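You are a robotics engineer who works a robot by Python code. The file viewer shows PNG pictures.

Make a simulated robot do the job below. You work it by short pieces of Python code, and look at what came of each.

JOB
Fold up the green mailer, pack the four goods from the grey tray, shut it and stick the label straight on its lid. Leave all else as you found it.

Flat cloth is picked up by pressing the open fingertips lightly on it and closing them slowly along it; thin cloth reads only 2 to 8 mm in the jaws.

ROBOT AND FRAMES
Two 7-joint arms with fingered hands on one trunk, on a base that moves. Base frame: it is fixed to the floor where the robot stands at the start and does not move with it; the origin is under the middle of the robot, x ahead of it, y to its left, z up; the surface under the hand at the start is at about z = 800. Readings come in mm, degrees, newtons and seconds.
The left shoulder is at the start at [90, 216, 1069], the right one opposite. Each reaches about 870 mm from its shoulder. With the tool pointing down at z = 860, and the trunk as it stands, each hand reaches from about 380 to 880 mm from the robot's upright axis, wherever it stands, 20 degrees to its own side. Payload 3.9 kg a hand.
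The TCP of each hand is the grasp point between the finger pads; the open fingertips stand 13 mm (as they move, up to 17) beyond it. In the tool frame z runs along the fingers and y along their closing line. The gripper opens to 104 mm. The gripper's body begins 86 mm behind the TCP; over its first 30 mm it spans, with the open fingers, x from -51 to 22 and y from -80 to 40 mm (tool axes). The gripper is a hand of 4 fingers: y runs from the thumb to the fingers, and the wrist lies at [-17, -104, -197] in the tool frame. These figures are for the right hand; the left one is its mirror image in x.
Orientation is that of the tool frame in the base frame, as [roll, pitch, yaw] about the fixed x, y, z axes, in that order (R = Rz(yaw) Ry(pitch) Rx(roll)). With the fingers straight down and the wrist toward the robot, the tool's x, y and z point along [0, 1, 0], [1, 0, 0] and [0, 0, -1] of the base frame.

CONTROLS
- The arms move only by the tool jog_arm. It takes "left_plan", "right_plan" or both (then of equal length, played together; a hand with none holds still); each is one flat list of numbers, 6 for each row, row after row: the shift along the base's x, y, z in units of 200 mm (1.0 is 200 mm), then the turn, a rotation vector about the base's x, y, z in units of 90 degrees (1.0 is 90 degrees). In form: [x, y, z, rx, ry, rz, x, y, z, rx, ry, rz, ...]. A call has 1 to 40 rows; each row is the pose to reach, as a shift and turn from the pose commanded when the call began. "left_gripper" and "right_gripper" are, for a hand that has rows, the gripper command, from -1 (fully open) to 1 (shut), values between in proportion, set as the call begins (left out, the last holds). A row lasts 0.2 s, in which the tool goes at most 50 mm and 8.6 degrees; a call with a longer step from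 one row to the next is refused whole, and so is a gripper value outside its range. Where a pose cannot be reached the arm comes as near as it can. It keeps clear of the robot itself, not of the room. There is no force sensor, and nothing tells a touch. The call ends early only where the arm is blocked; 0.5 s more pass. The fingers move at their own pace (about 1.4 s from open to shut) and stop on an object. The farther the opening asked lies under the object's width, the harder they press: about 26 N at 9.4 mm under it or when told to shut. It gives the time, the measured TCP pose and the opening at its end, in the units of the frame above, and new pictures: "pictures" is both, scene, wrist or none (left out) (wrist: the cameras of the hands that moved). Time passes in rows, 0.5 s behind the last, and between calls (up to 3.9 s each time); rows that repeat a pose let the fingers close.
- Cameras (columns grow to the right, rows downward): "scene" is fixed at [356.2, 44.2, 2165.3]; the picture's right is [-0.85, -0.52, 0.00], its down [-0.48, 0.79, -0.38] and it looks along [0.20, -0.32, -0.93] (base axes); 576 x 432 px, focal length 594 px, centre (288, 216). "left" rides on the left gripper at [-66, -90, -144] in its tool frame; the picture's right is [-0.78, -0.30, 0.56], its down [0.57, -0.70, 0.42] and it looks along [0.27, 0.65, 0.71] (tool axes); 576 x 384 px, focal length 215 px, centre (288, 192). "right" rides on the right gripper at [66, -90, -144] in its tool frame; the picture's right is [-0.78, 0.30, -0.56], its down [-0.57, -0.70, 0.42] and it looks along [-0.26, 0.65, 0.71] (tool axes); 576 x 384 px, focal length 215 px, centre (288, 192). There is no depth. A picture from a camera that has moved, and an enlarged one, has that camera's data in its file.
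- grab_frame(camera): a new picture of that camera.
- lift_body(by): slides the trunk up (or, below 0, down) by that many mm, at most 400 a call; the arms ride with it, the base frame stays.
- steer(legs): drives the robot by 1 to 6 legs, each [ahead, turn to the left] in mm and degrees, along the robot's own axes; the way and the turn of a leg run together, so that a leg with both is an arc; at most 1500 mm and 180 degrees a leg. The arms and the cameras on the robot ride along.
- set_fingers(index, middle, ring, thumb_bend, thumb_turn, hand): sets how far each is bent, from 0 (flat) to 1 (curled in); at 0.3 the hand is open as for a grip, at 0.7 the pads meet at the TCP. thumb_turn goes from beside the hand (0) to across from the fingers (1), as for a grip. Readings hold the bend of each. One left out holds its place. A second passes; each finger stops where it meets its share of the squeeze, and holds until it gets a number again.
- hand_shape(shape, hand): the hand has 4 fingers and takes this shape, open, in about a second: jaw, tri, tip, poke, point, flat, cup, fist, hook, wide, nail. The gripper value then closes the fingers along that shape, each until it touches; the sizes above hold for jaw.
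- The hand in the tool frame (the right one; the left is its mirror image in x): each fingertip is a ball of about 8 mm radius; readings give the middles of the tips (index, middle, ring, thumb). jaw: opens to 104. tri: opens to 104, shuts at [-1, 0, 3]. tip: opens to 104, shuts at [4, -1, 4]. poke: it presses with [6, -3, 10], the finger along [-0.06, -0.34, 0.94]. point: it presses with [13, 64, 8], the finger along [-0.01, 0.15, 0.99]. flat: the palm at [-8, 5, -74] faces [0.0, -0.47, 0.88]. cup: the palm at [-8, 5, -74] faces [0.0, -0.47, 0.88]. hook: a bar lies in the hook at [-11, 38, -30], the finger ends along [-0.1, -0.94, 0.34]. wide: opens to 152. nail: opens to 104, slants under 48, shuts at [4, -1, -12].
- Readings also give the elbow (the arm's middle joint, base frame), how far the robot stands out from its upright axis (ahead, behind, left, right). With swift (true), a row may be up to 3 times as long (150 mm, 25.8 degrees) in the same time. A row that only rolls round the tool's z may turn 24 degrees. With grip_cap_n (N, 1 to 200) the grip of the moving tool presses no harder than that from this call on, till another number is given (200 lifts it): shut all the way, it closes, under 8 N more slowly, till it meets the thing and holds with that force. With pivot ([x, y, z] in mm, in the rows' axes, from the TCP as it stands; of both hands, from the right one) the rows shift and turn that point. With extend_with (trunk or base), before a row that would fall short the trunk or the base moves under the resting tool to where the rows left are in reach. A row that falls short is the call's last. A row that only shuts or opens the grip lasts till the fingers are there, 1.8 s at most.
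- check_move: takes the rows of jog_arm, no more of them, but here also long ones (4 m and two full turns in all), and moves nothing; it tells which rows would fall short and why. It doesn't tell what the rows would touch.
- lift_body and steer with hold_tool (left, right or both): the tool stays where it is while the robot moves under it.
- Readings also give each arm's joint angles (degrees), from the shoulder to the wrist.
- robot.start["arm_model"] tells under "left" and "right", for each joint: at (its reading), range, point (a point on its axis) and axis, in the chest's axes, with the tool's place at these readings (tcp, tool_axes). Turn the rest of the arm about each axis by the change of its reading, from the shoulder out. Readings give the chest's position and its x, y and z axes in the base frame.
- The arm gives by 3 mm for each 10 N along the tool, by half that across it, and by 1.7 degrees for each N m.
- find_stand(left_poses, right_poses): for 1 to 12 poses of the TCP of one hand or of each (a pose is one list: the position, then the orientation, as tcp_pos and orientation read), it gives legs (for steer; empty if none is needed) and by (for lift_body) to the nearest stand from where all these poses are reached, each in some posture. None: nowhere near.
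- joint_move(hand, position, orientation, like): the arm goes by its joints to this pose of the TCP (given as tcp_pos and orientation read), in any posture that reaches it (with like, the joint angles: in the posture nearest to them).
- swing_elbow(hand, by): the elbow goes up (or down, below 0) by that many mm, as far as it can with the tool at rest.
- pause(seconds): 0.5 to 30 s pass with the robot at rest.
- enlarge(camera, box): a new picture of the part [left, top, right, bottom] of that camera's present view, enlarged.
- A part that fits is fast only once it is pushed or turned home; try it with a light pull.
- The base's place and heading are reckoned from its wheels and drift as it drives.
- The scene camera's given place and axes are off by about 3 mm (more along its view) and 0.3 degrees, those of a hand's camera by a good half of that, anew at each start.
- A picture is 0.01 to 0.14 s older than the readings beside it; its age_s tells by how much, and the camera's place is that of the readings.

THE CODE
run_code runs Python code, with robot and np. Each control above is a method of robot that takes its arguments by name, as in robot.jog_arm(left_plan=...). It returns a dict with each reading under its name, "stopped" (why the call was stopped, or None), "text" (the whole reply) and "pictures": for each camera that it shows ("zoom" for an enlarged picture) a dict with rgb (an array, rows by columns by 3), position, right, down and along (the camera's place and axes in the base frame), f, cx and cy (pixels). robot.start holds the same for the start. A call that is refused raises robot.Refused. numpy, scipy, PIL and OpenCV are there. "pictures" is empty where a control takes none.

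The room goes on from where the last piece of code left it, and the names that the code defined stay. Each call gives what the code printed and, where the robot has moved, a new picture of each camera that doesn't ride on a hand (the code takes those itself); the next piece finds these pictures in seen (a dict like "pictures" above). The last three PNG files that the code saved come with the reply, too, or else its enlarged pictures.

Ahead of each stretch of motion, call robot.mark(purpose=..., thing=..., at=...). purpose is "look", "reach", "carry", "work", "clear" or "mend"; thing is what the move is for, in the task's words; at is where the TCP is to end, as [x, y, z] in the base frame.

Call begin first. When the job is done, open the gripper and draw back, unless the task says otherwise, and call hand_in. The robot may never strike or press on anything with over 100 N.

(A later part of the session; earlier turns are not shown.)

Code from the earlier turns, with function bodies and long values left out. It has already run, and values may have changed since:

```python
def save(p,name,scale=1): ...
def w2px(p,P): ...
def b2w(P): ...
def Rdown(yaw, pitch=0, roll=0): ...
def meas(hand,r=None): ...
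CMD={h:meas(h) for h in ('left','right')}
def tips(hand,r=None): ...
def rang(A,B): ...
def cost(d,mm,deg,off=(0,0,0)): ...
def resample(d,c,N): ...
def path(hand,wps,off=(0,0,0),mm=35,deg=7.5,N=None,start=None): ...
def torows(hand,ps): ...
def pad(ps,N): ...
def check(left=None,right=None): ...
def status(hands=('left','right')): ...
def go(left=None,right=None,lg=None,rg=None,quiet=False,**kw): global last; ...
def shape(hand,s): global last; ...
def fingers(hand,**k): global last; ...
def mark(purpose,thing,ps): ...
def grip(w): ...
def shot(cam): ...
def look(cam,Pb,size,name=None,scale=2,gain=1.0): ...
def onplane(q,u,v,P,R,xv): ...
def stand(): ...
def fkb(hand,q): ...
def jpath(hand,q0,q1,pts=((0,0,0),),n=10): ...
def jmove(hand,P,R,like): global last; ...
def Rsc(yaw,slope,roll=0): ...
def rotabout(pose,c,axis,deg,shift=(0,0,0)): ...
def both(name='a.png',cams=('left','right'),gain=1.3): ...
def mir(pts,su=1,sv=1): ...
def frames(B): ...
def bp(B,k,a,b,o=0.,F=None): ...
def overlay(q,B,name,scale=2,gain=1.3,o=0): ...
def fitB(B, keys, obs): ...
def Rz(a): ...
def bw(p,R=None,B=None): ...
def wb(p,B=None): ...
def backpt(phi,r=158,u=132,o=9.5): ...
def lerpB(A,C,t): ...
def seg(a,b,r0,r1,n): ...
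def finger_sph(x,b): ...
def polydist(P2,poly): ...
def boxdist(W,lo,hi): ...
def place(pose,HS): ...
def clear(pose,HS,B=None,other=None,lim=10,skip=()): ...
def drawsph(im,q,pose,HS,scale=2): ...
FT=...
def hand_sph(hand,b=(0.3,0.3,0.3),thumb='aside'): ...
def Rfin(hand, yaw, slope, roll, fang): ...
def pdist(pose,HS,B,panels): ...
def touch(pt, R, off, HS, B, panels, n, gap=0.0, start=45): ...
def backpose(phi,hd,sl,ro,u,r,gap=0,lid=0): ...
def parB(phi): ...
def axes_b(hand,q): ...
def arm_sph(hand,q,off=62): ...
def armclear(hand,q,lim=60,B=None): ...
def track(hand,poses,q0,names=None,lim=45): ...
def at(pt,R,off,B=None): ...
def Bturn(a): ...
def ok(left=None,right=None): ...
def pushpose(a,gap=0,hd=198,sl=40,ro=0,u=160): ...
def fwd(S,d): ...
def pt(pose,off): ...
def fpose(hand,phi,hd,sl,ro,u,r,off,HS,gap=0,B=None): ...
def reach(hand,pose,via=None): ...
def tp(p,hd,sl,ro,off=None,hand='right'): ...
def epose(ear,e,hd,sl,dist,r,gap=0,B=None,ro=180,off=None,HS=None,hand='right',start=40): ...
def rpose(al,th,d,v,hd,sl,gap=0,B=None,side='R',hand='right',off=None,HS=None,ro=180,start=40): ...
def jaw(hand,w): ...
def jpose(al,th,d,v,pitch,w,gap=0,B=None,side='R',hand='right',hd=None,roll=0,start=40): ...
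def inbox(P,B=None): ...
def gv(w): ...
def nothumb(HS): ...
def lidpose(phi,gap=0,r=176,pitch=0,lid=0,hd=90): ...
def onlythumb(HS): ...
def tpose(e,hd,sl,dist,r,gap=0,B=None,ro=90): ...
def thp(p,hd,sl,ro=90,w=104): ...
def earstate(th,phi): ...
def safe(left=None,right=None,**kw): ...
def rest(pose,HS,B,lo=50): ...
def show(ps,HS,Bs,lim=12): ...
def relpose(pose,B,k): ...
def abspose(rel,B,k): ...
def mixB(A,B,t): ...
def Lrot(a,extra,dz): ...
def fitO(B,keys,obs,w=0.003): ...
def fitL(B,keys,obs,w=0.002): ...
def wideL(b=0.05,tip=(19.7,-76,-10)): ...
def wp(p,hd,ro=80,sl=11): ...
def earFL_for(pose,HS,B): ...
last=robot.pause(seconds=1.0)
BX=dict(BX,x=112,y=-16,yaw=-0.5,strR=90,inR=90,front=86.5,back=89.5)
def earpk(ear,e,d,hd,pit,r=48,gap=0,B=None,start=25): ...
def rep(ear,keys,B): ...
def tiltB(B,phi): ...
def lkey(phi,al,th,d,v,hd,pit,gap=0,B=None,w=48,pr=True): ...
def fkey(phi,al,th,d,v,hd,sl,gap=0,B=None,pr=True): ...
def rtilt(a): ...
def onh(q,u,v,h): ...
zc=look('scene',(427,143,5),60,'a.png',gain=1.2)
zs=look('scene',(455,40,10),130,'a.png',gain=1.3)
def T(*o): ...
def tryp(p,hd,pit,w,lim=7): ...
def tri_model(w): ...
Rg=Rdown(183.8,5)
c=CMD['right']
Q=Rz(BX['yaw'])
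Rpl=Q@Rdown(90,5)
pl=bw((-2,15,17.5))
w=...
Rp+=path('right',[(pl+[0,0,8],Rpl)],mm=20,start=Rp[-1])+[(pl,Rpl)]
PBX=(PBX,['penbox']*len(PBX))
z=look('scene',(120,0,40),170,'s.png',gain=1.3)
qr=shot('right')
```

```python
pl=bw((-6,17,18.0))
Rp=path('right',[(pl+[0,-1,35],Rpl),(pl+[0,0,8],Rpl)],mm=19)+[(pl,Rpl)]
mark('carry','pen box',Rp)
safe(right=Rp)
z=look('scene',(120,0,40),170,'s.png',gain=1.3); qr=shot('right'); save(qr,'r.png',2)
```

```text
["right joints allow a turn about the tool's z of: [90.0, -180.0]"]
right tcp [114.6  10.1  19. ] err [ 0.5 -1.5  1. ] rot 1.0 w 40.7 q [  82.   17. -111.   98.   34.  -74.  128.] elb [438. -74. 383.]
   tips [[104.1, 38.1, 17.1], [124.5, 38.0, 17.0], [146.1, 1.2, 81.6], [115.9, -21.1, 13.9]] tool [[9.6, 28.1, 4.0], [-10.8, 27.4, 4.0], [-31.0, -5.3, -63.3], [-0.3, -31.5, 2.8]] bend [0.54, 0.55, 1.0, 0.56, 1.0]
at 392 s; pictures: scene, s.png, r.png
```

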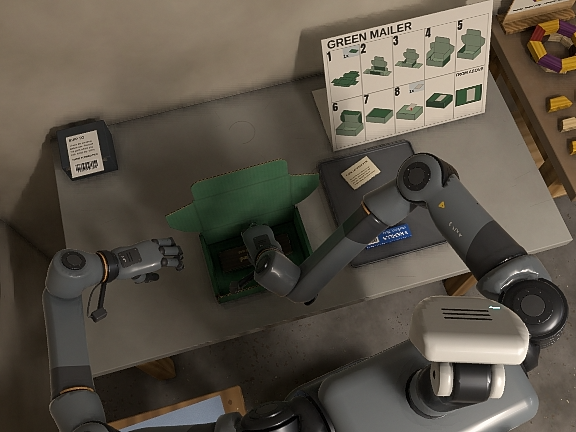

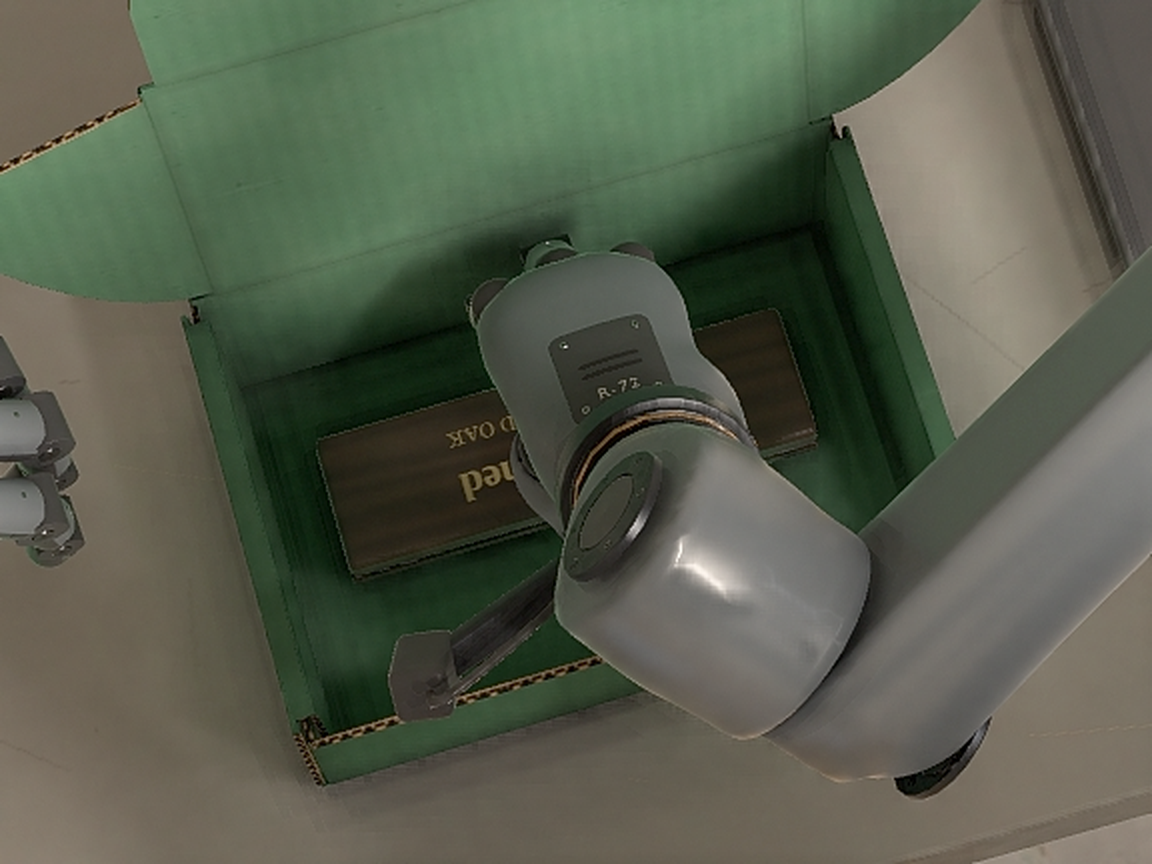

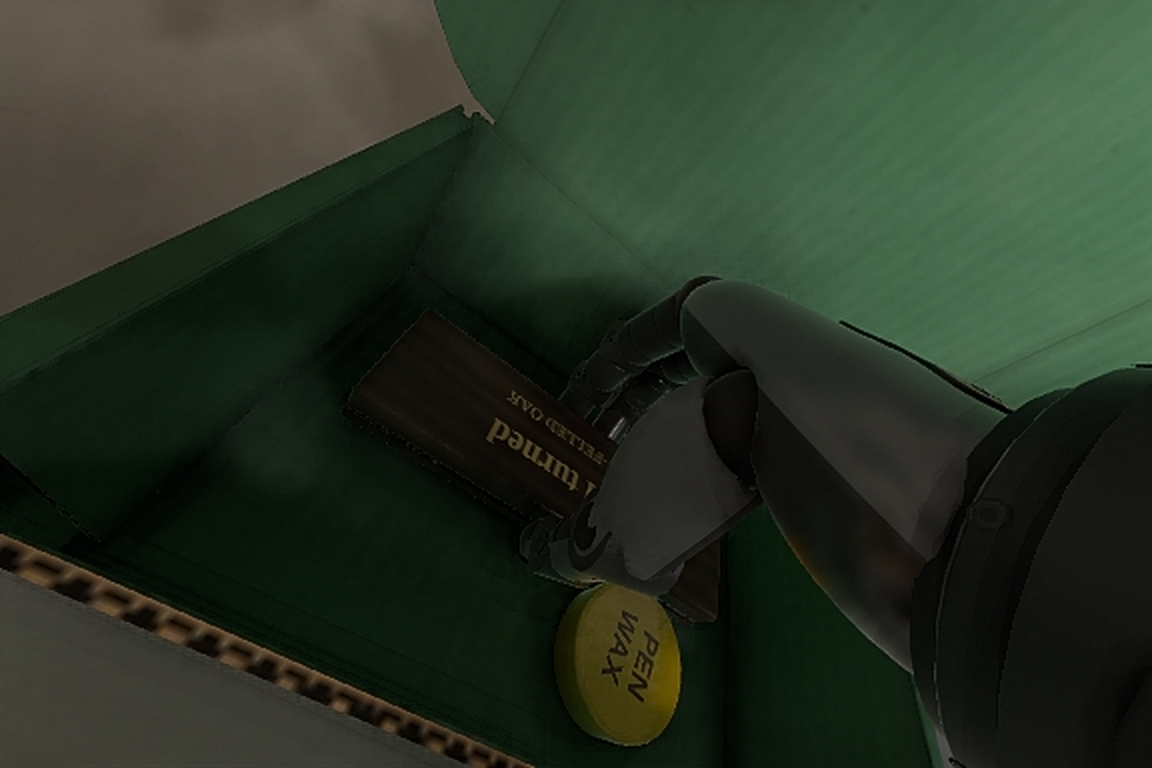

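```python
print([onh(zc,a/2,b/2,h).round(1).tolist() for a,b,h in [(200,97,13),(200,125,12),(200,165,3),(200,185,2.5)]])
c=CMD['right']; Rc=Rdown(111.6,0)
R0_=[(c[0]+[0,-0.5,-0.5],c[1])]*2
w=[(c[0]+[0,-2,35],c[1]),(c[0]+[4,-10,80],c[1]),(np.array([190,-12,110.]),Rdown(94,5)),(np.array([330,0,112.]),Rdown(102,3)),(np.array([400,70,100.]),Rdown(108,0)),(np.array([422,138,62.]),Rc),(np.array([424,147,36.]),Rc)]
Rp=R0_+path('right',w,mm=42,start=R0_[-1])
for p in Rp: print(p[0].round(),clear(p,tri_model(58),BX,lim=14,skip=('base','table','tray','goods')))
print(ok(None,Rp)); q=track('right',Rp[-6::2]+[Rp[-1]],last['right_joint angles'])
```

```text
[[391.7, 200.7, 13.0], [390.6, 197.2, 12.0], [390.9, 195.7, 3.0], [390.2, 193.1, 2.5]]
[114.  11.  18.] {'index/back': 11, 'indextip/back': 13, 'middle/back': 1, 'middletip/back': 12, 'middle/lid': 12}
[114.  11.  18.] {'index/back': 11, 'indextip/back': 13, 'middle/back': 1, 'middletip/back': 12, 'middle/lid': 12}
[114.   9.  56.] {'middle/back': 8, 'middle/lid': 6}
[118.   2.  94.] {}
[152.  -5. 104.] {}
[190. -12. 110.] {}
[228.  -9. 111.] {}
[267.  -5. 111.] {}
[306.  -2. 112.] {}
[340.  10. 110.] {}
[367.  37. 106.] {}
[394.  64. 101.] {}
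[408.  96.  85.] {}
[419. 129.  67.] {}
[424. 147.  36.] {}
every row is in reach
0 0.1 [ 42.  69. -74. 137.  16. -70.  86.] elb [ 716. -185.  352.] wr [382. -96. 302.] {}
1 0.0 [ 19.  63. -43. 128.  26. -65.  56.] elb [ 723. -240.  291.] wr [442. -31. 297.] {}
2 0.0 [ 28.  64. -50. 113.  34. -52.  48.] elb [ 715. -211.  309.] wr [472.  37. 264.] {}
3 0.0 [ 28.  60. -52. 106.  34. -48.  45.] elb [ 703. -206.  293.] wr [478.  56. 233.] {}
at 392 s; pictures: scene
```

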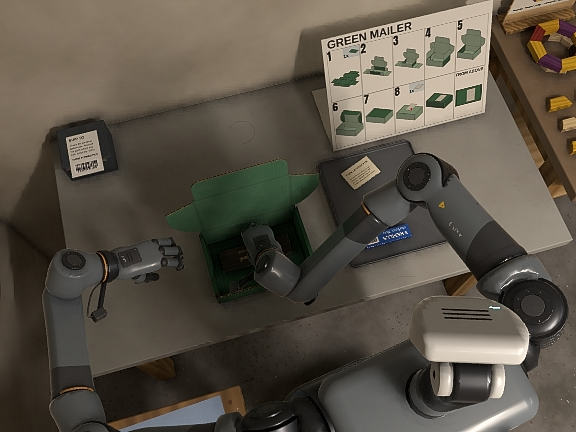

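```python
w[-2]=(np.array([409,132,62.]),Rc); w[-1]=(np.array([411,142,36.]),Rc); w[-3]=(np.array([392,68,100.]),Rdown(108,0))
Rp=R0_+path('right',w,mm=42,start=R0_[-1])
mark('clear','pen box',Rp[:4])
mark('reach','care card in the grey tray',np.array([411,142,14]))
safe(right=Rp,rg=gv(56))
z=look('scene',(120,0,40),170,'s.png',gain=1.3); qr=look('right',(415,145,5),220,'r.png',gain=1.4)
```

```text
["right joints allow a turn about the tool's z of: [140.0, -140.0]"]
right tcp [412.3 140.8  37.5] err [ 1.3 -1.2  1.5] rot 1.2 w 56.4 q [  82.   67. -121.  105.   22.  -24.   94.] elb [ 666. -123.  459.]
   tips [[389.2, 170.9, 32.2], [408.9, 177.9, 32.0], [443.5, 146.6, 92.0], [425.9, 106.7, 35.1]] tool [[10.2, 36.6, 4.7], [-10.7, 35.8, 4.7], [-30.7, -7.3, -54.6], [0.1, -36.7, 3.1]] bend [0.48, 0.48, 0.95, 0.48, 1.0]
at 396 s; pictures: scene, s.png, r.png
```

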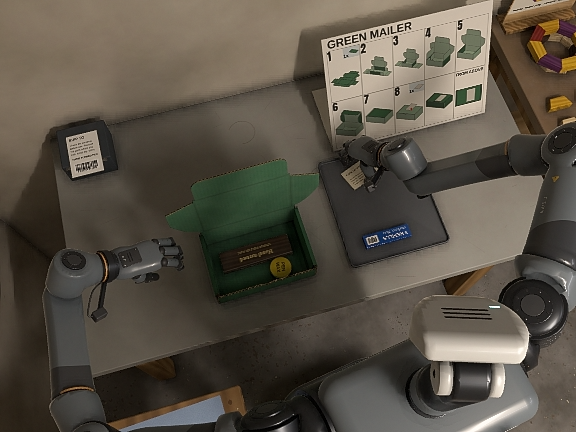

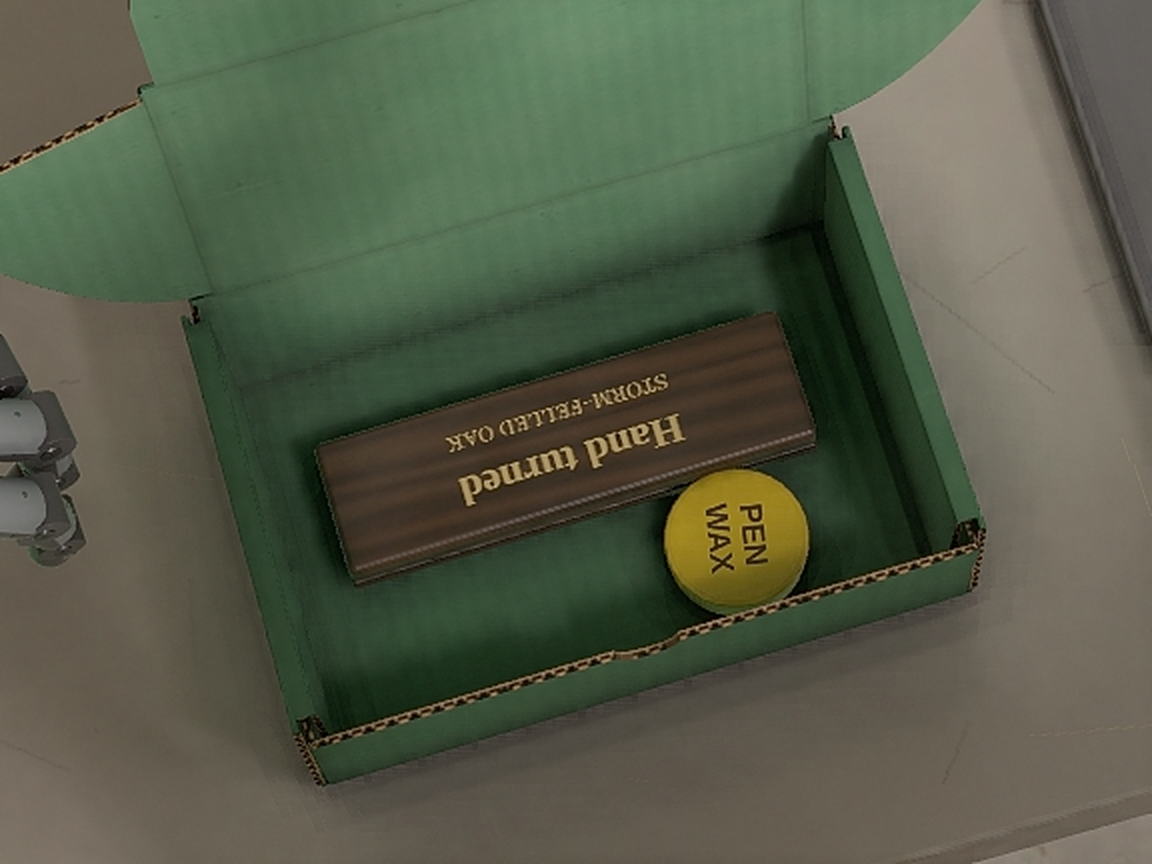

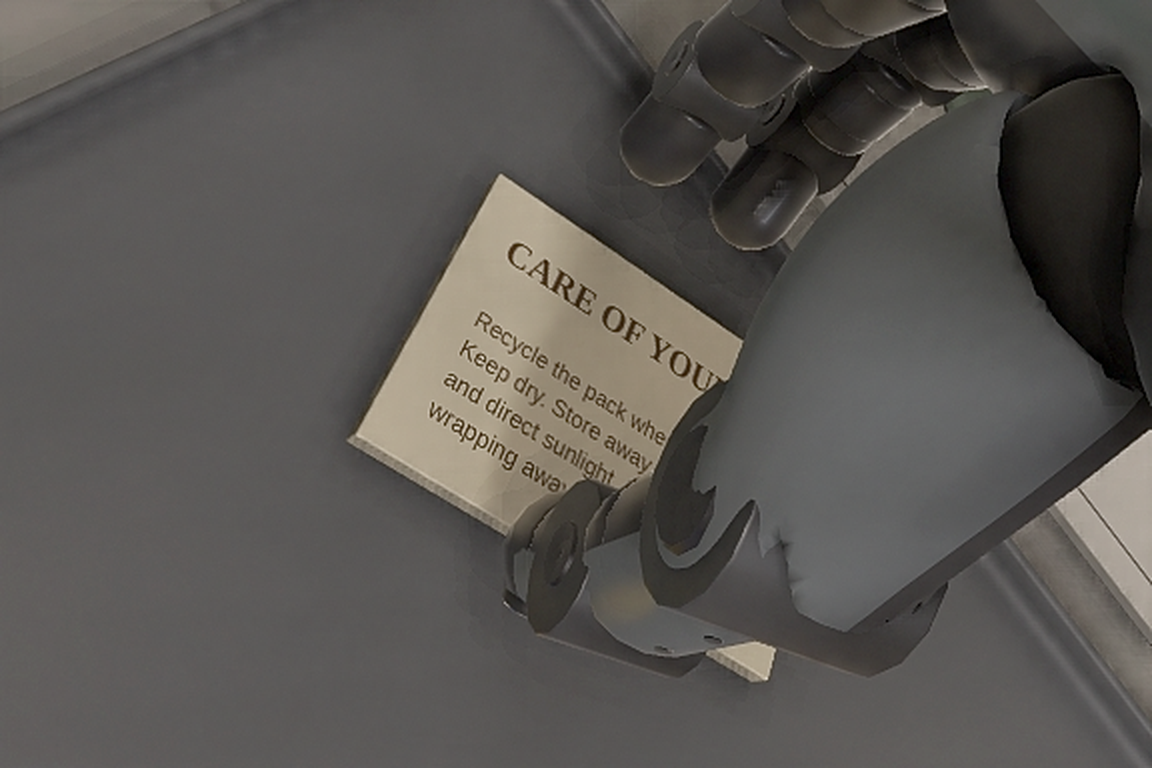

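```python
print('pen in box',[inbox(onh(z,a/2,b/2,23.5)).round(1).tolist() for a,b in [(317,445),(776,311),(816,433),(354,570)]])
C=[onh(qr,a/2,b/2,6.5) for a,b in [(500,174),(355,433),(768,677),(742,340)]]
print('card',[c.round(1).tolist() for c in C]); print('len',np.linalg.norm(C[2]-C[1]),'wid',np.linalg.norm(C[0]-C[1]),'ang',np.degrees(np.arctan2(*(C[2]-C[1])[[1,0]])))
for h in (1,2,3,4): print(h,onh(qr,347/2,441/2,h).round(1))
print(T((zs,317,283),(qr,355,433)),T((zs,193,144),(qr,500,174)))
```

```text
pen in box [[-87.6, 35.7, 23.5], [81.2, 36.3, 23.5], [81.2, -11.6, 23.5], [-86.8, -12.3, 23.5]]
card [[374.4, 159.0, 6.5], [394.4, 106.9, 6.5], [475.2, 138.8, 6.5], [430.7, 181.3, 6.5]]
len 86.88103904755327 wid 55.815402145160725 ang 21.5669684890112
1 [394.9 107.3   1. ]
2 [394.8 106.9   2. ]
3 [394.8 106.5   3. ]
4 [394.7 106.1   4. ]
(array([392.4,  93.9,  37.3]), [0.9, 2.4]) (array([375.6, 150.3,  20.3]), [1.7, 2.7])
at 396 s; pictures: none, as the robot has not moved
```

```python
Rg=Rdown(111.6,2.3); g=np.array([409.6,144.2,0])
Rp=[(g+[0,0,h],Rg) for h in (28,19,14,11.3)]
mark('reach','care card in the grey tray',Rp)
safe(right=Rp,rg=gv(65))
qr=look('right',(415,145,5),220,'r.png',gain=1.4)
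```

```text
["right joints allow a turn about the tool's z of: [140.0, -130.0]"]
right tcp [409.2 143.6  16.7] err [-0.4 -0.6  5.4] rot 1.1 w 64.8 q [  74.   66. -116.  101.   13.  -24.   99.] elb [ 670. -126.  429.]
   tips [[385.3, 176.9, 13.4], [404.4, 184.6, 13.8], [441.0, 147.3, 71.0], [425.2, 104.0, 13.7]] tool [[9.7, 39.7, 4.2], [-10.9, 39.7, 3.8], [-30.7, -7.3, -54.6], [-0.1, -42.8, 2.0]] bend [0.45, 0.45, 0.95, 0.45, 0.99]
at 397 s; pictures: scene, r.png
```

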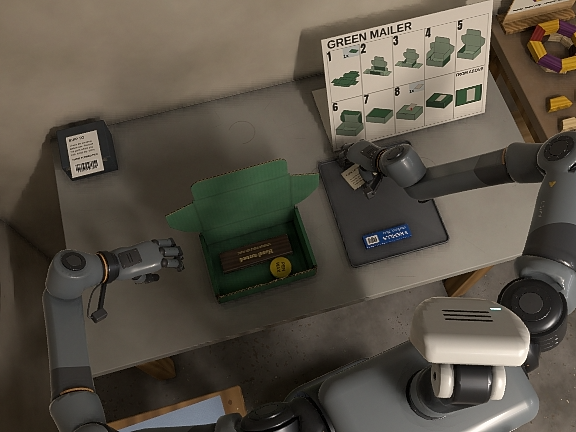

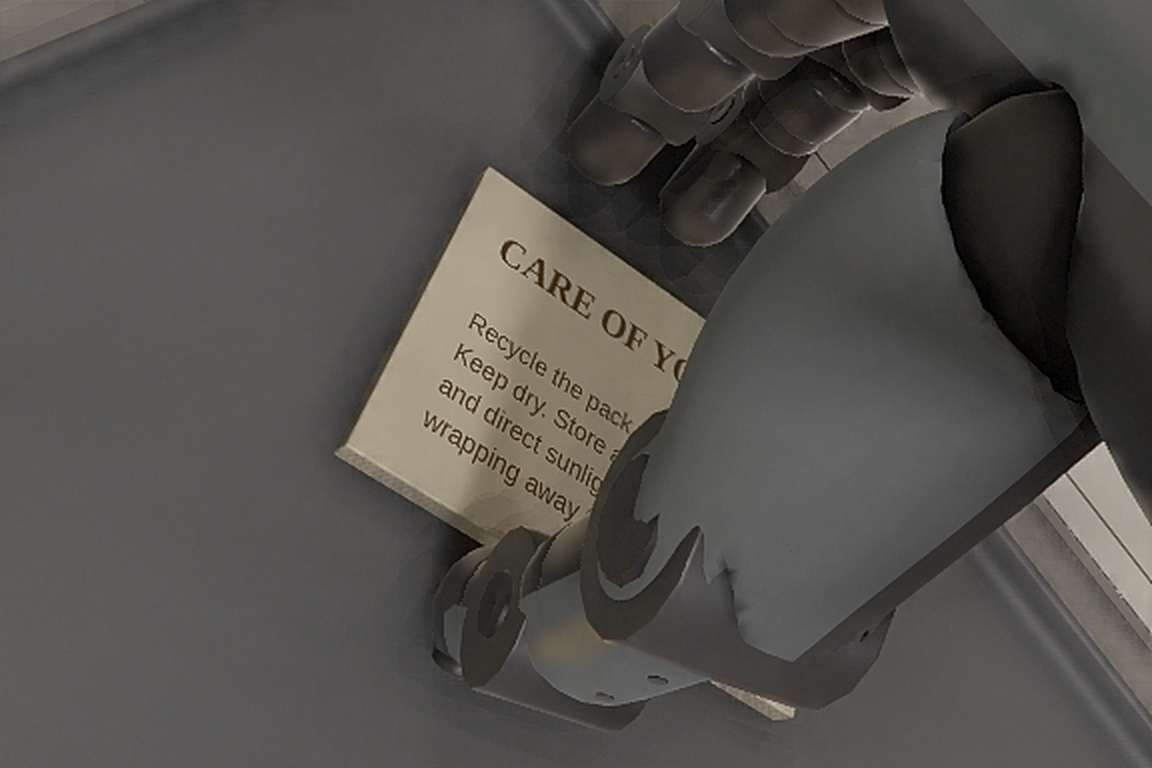

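```python
Rp=[(g+[0,0,13.8],Rg)]*2
safe(right=Rp,rg=1,grip_cap_n=9)
Rp=[(g+[0,0,h],Rg) for h in (17,22,29,37)]
mark('carry','care card',Rp)
safe(right=Rp)
qr=look('right',(415,145,25),220,'r.png',gain=1.4)
```

```text
["right joints allow a turn about the tool's z of: [140.0, -130.0]"]
right tcp [409.8 142.3  16.7] err [ 0.2 -1.9  2.9] rot 1.0 w 51.7 q [  74.   66. -116.  101.   13.  -24.   99.] elb [ 675. -125.  431.]
   tips [[390.8, 166.9, 13.7], [408.8, 173.2, 12.4], [441.6, 145.8, 71.0], [425.3, 105.8, 12.7]] tool [[8.4, 29.9, 3.8], [-10.7, 28.9, 5.0], [-30.7, -7.3, -54.6], [-0.8, -39.7, 3.0]] bend [0.53, 0.53, 0.95, 0.46, 1.0]
["right joints allow a turn about the tool's z of: [130.0, -360.0]"]
right tcp [410.3 143.   37.8] err [ 0.7 -1.2  0.8] rot 0.7 w 21.5 q [  77.   68. -117.  104.   15.  -25.   97.] elb [ 678. -132.  445.]
   tips [[396.6, 156.3, 34.5], [414.6, 161.2, 34.3], [441.5, 147.1, 92.4], [418.5, 122.3, 34.7]] tool [[7.7, 17.3, 3.8], [-10.8, 15.1, 3.9], [-30.4, -6.3, -54.9], [0.1, -22.4, 2.4]] bend [0.63, 0.64, 0.95, 0.6, 1.0]
at 400 s; pictures: scene, r.png
```

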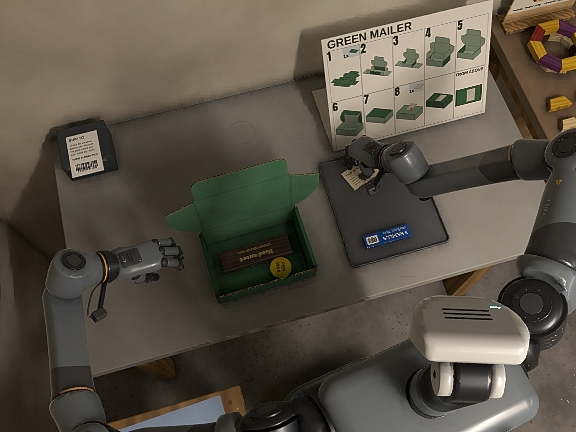

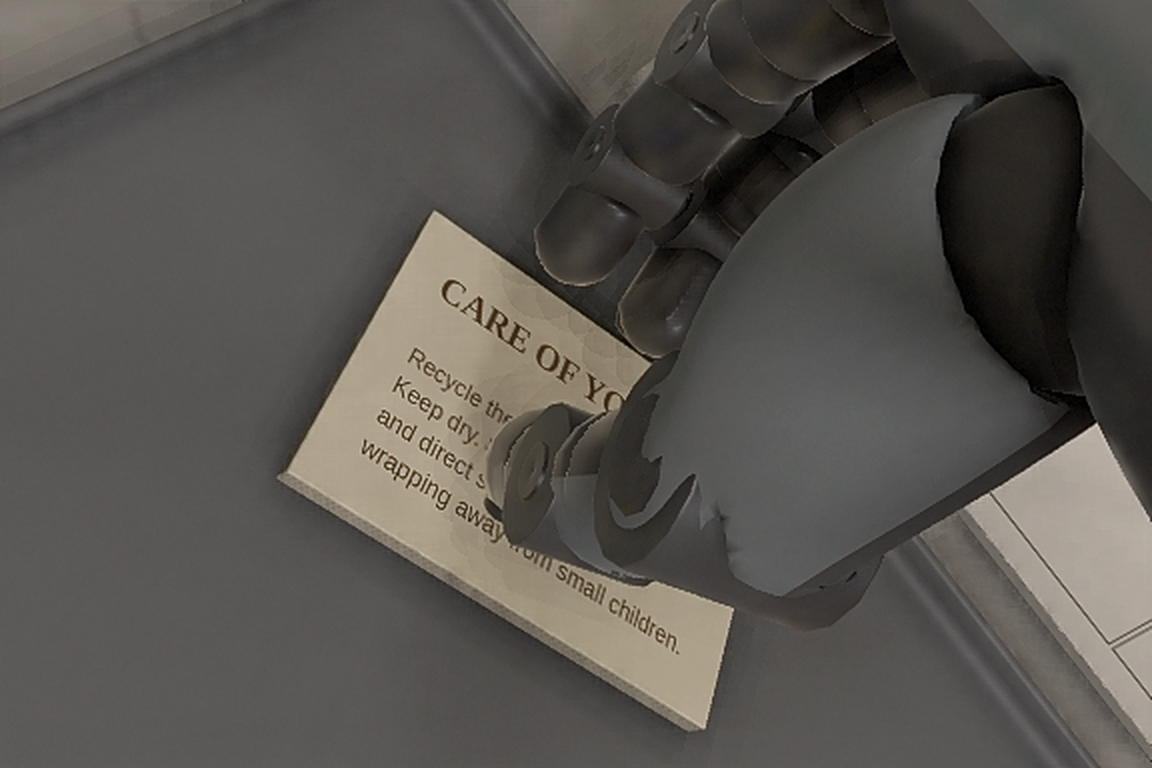

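```python
zc2=look('scene',(415,140,5),60,'a.png',gain=1.3)
C2=[onh(qr,a/2,b/2,6.5) for a,b in [(435,210),(286,471),(705,730),(734,609)]]
print('card now',[c.round(1).tolist() for c in C2],'before',[c.round(1).tolist() for c in C])
print({k:FT['index'][k] for k in sorted(FT['index'])}); print({k:FT['middle'][k] for k in sorted(FT['middle'])})
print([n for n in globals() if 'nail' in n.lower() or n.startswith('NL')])
qz=look('right',tips('right')[0]*0.5+tips('right')[3]*0.5,110,'b.png',gain=1.8)
```

```text
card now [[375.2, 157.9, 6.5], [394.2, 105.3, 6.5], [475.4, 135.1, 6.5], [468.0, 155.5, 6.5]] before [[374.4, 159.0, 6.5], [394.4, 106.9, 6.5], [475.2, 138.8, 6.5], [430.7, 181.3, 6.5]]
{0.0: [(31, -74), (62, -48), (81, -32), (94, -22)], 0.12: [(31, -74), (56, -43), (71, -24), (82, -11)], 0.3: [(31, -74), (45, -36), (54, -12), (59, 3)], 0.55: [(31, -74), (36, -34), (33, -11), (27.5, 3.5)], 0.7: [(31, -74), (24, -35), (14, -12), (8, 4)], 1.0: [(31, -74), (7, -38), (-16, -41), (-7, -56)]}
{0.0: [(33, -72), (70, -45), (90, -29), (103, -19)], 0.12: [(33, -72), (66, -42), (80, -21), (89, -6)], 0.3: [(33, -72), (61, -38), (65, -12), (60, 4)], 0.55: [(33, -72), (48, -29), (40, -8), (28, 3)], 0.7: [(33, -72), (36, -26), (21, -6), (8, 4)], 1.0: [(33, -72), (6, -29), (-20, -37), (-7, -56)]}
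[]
at 400 s; pictures: a.png, b.png
```

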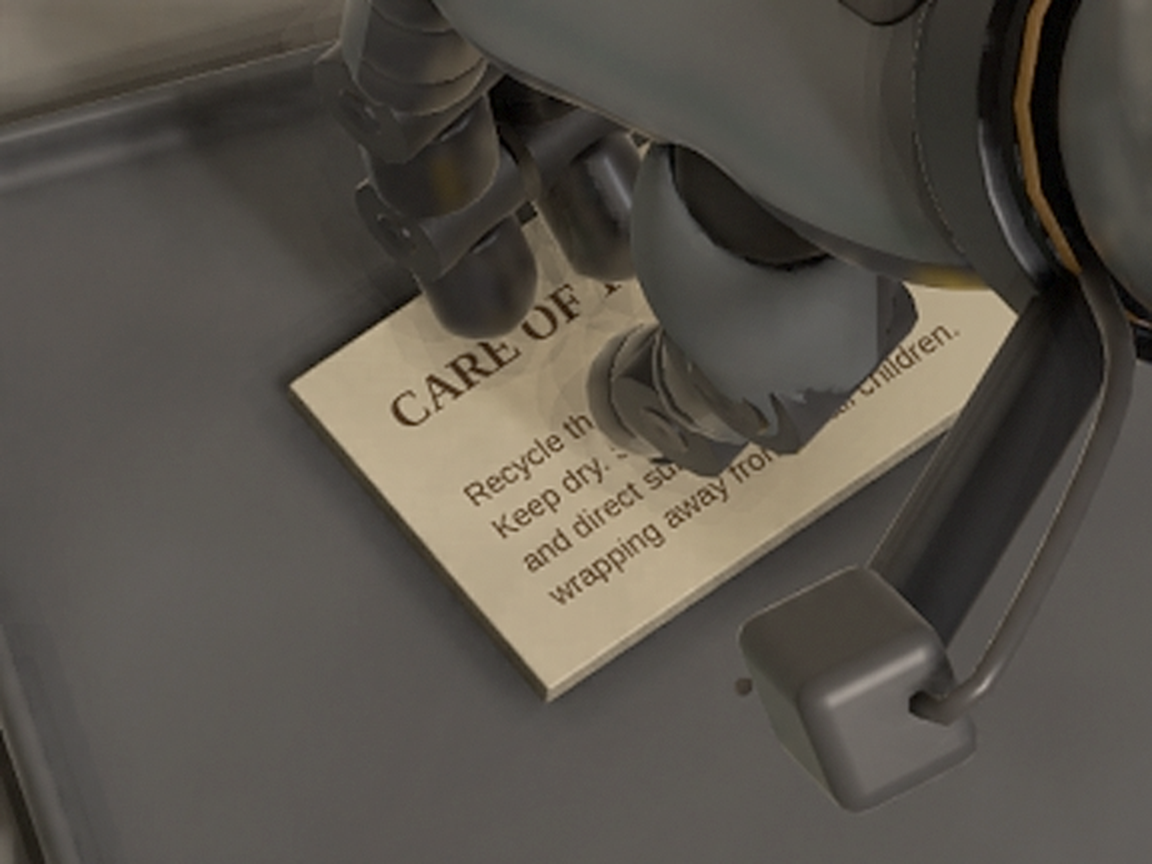

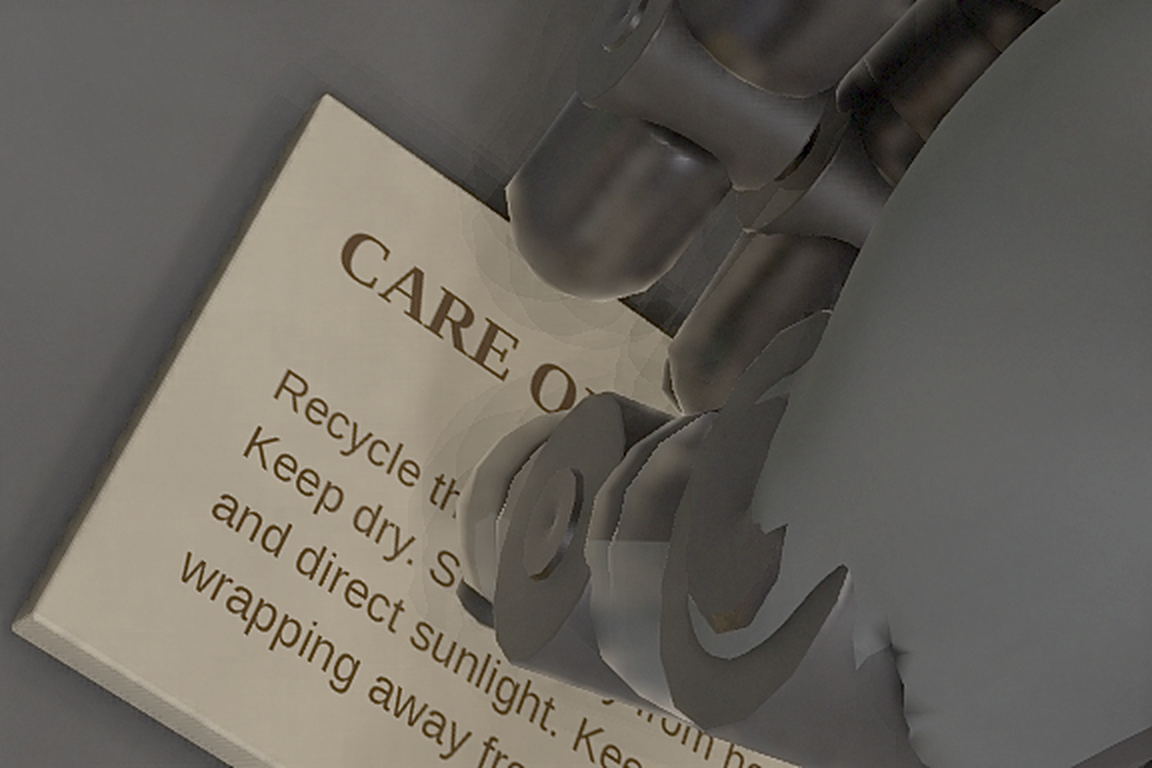

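```python
mark('mend','care card in the grey tray',np.array([418,143,12]))
shape('right','nail'); status(('right',))
Rn=Rdown(110.3,0); g2=np.array([421.5,143.0,0])
safe(right=[(g2+[0,0,34],Rn)]*2,rg=gv(62),grip_cap_n=200)
qr=look('right',meas('right')[0],200,'r.png',gain=1.7)
zc2=look('scene',(415,140,15),70,'a.png',gain=1.5)
zl=look('left',(415,140,25),96,'l.png',gain=1.5)
```

```text
right tcp [410.1 142.8  37.6] err [ 0.5 -1.4  0.6] rot 0.7 w 91.9 q [  77.   68. -117.  104.   15.  -25.   97.] elb [ 675. -131.  446.]
   tips [[377.7, 190.8, 36.4], [422.0, 141.6, 79.2], [441.8, 145.9, 91.2], [431.8, 90.0, 33.4]] tool [[12.0, 56.5, 2.9], [-10.5, -4.4, -41.8], [-30.5, -7.5, -53.9], [-0.4, -57.2, 2.5]] bend [0.32, 0.91, 0.95, 0.36, 0.98]
["right joints allow a turn about the tool's z of: [130.0, -140.0]"]
right tcp [421.7 141.2  34.7] err [ 0.2 -1.8  0.7] rot 0.7 w 64.8 q [  82.   68. -122.  105.   20.  -24.   97.] elb [ 673. -126.  460.]
   tips [[398.7, 173.8, 34.7], [433.0, 142.2, 80.5], [453.0, 145.5, 88.5], [435.5, 105.0, 37.8]] tool [[10.1, 38.6, -0.3], [-10.6, -3.5, -45.8], [-30.5, -7.5, -53.9], [-0.1, -38.8, -2.8]] bend [0.49, 0.93, 0.95, 0.4, 1.0]
at 402 s; pictures: scene, r.png, a.png, l.png
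```

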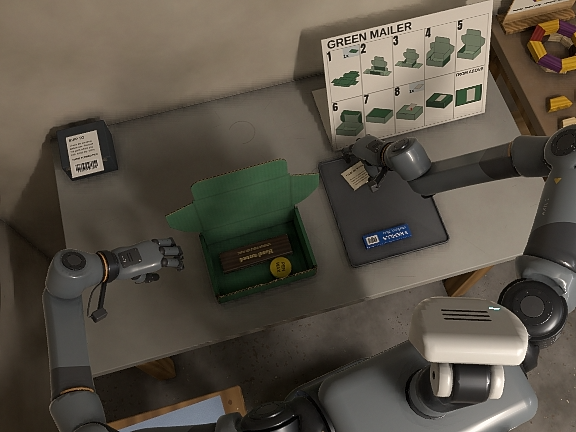

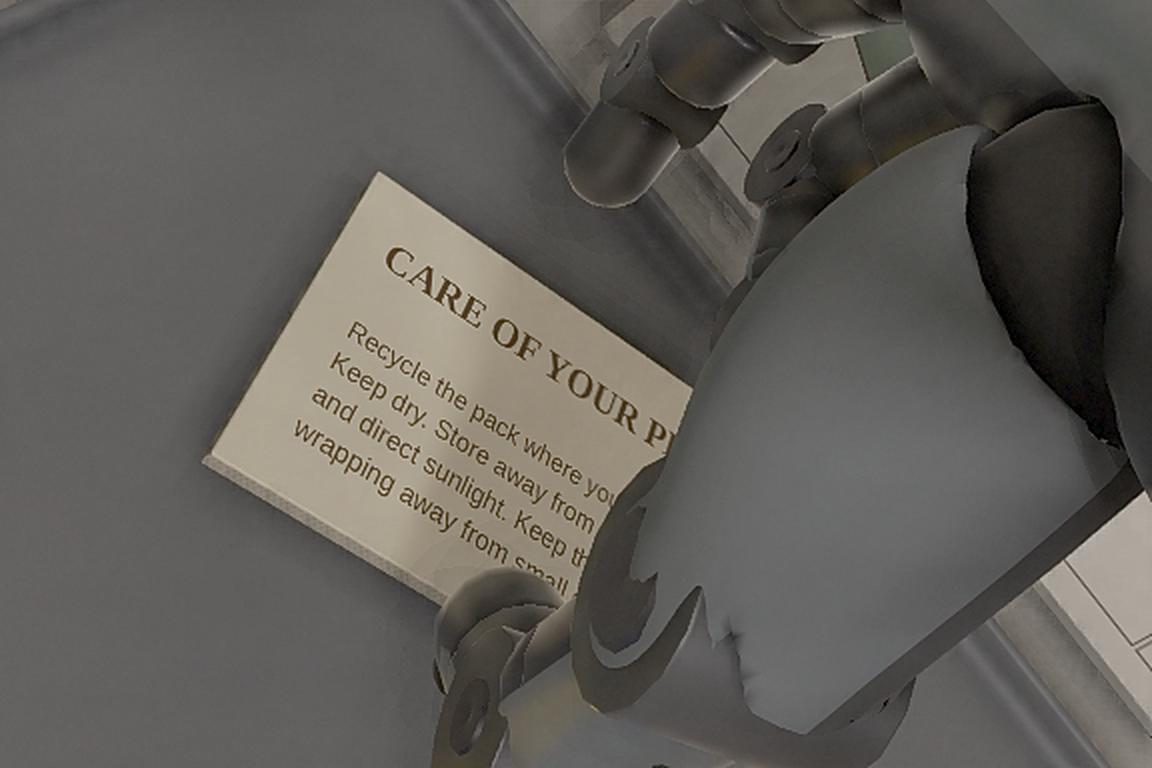

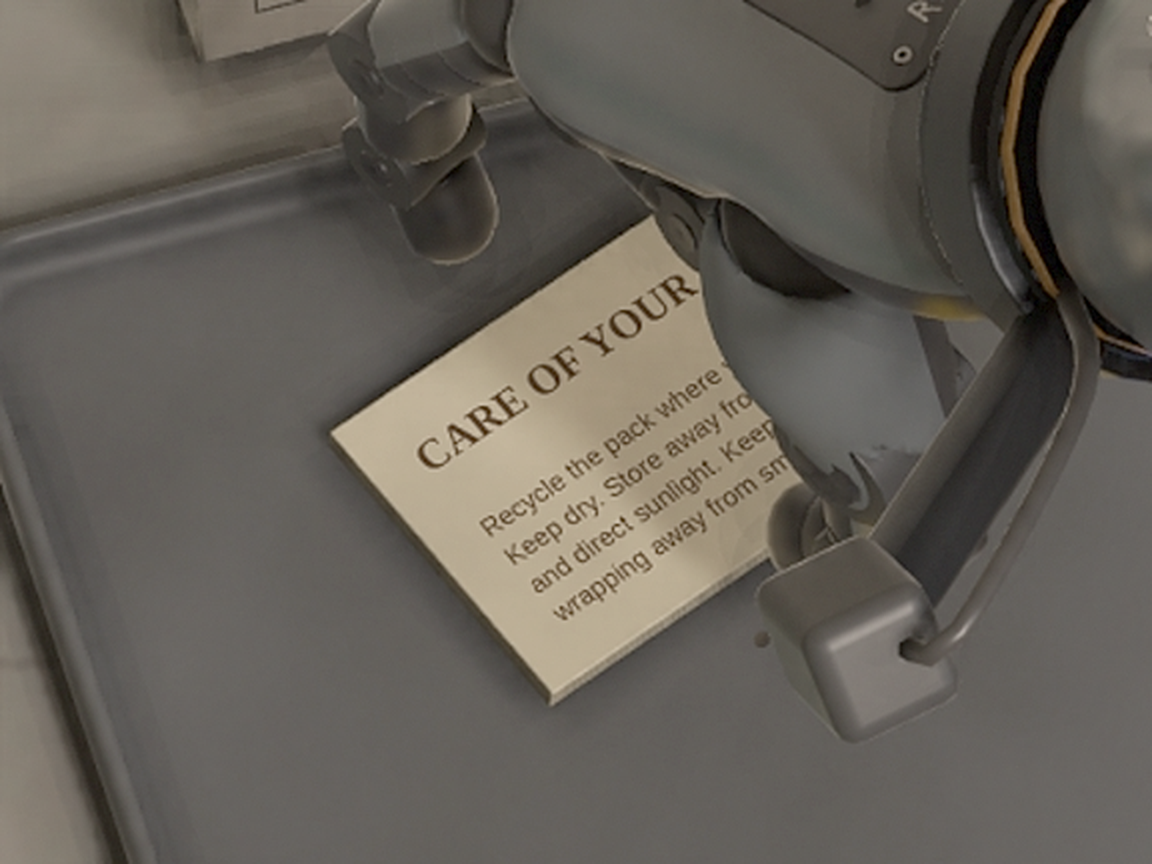

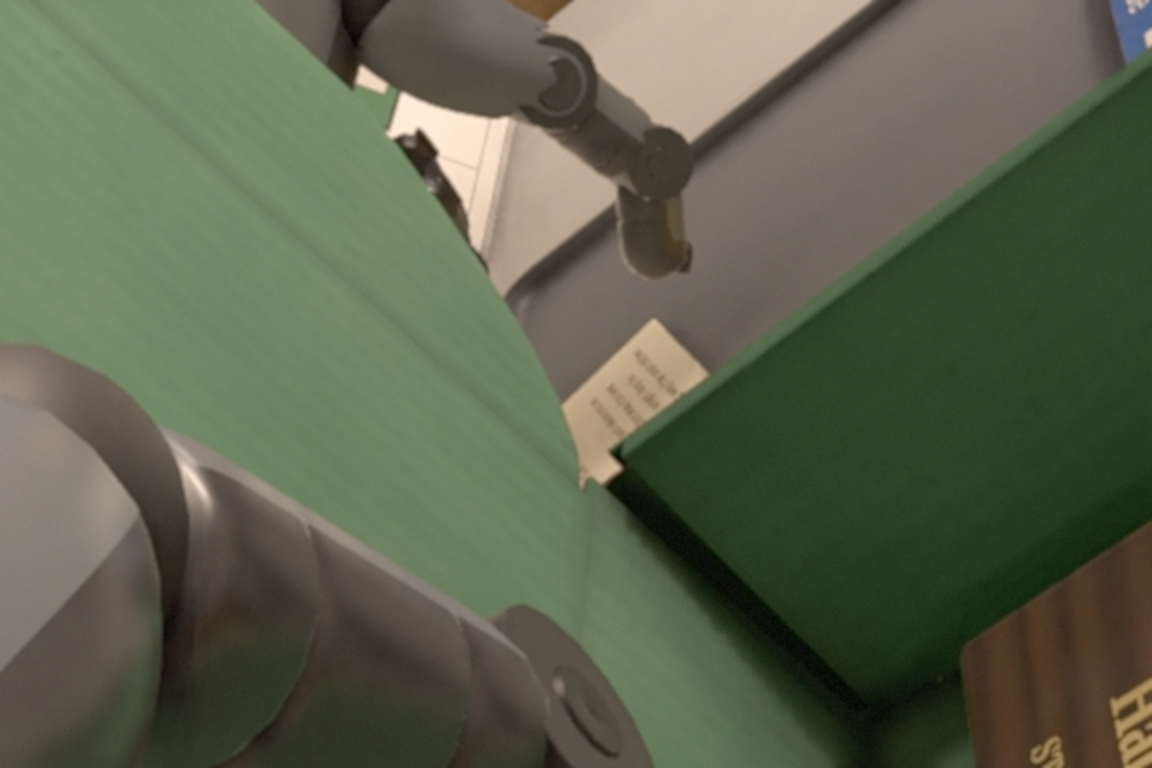

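```python
shape('right','tip'); status(('right',))
zl=look('left',tips('right')[3]+[0,0,10],60,'l.png',gain=1.6)
qr=look('right',meas('right')[0],260,'r.png',gain=1.7)
zc2=look('scene',(415,140,25),70,'a.png',gain=1.5)
t=tips('right')[3]; print([ (w2px(zl,b2w(t+d))*2).round() for d in ([0,0,0],[0,0,-10],Rn[:,1]*10,Rn[:,0]*10)])
```

```text
right tcp [421.5 141.5  34.5] err [ 0.  -1.5  0.5] rot 0.7 w 90.0 q [  82.   68. -122.  105.   20.  -24.   97.] elb [ 673. -126.  460.]
   tips [[390.2, 190.5, 31.6], [432.8, 142.4, 80.3], [452.8, 145.7, 88.3], [441.8, 87.2, 34.6]] tool [[12.0, 57.0, 2.5], [-10.6, -3.5, -45.8], [-30.5, -7.5, -53.9], [0.2, -57.9, 0.4]] bend [0.33, 0.93, 0.95, 0.36, 0.98]
[array([623., 438.]), array([662., 484.]), array([578., 481.]), array([639., 450.])]
at 403 s; pictures: scene, l.png, r.png, a.png
```

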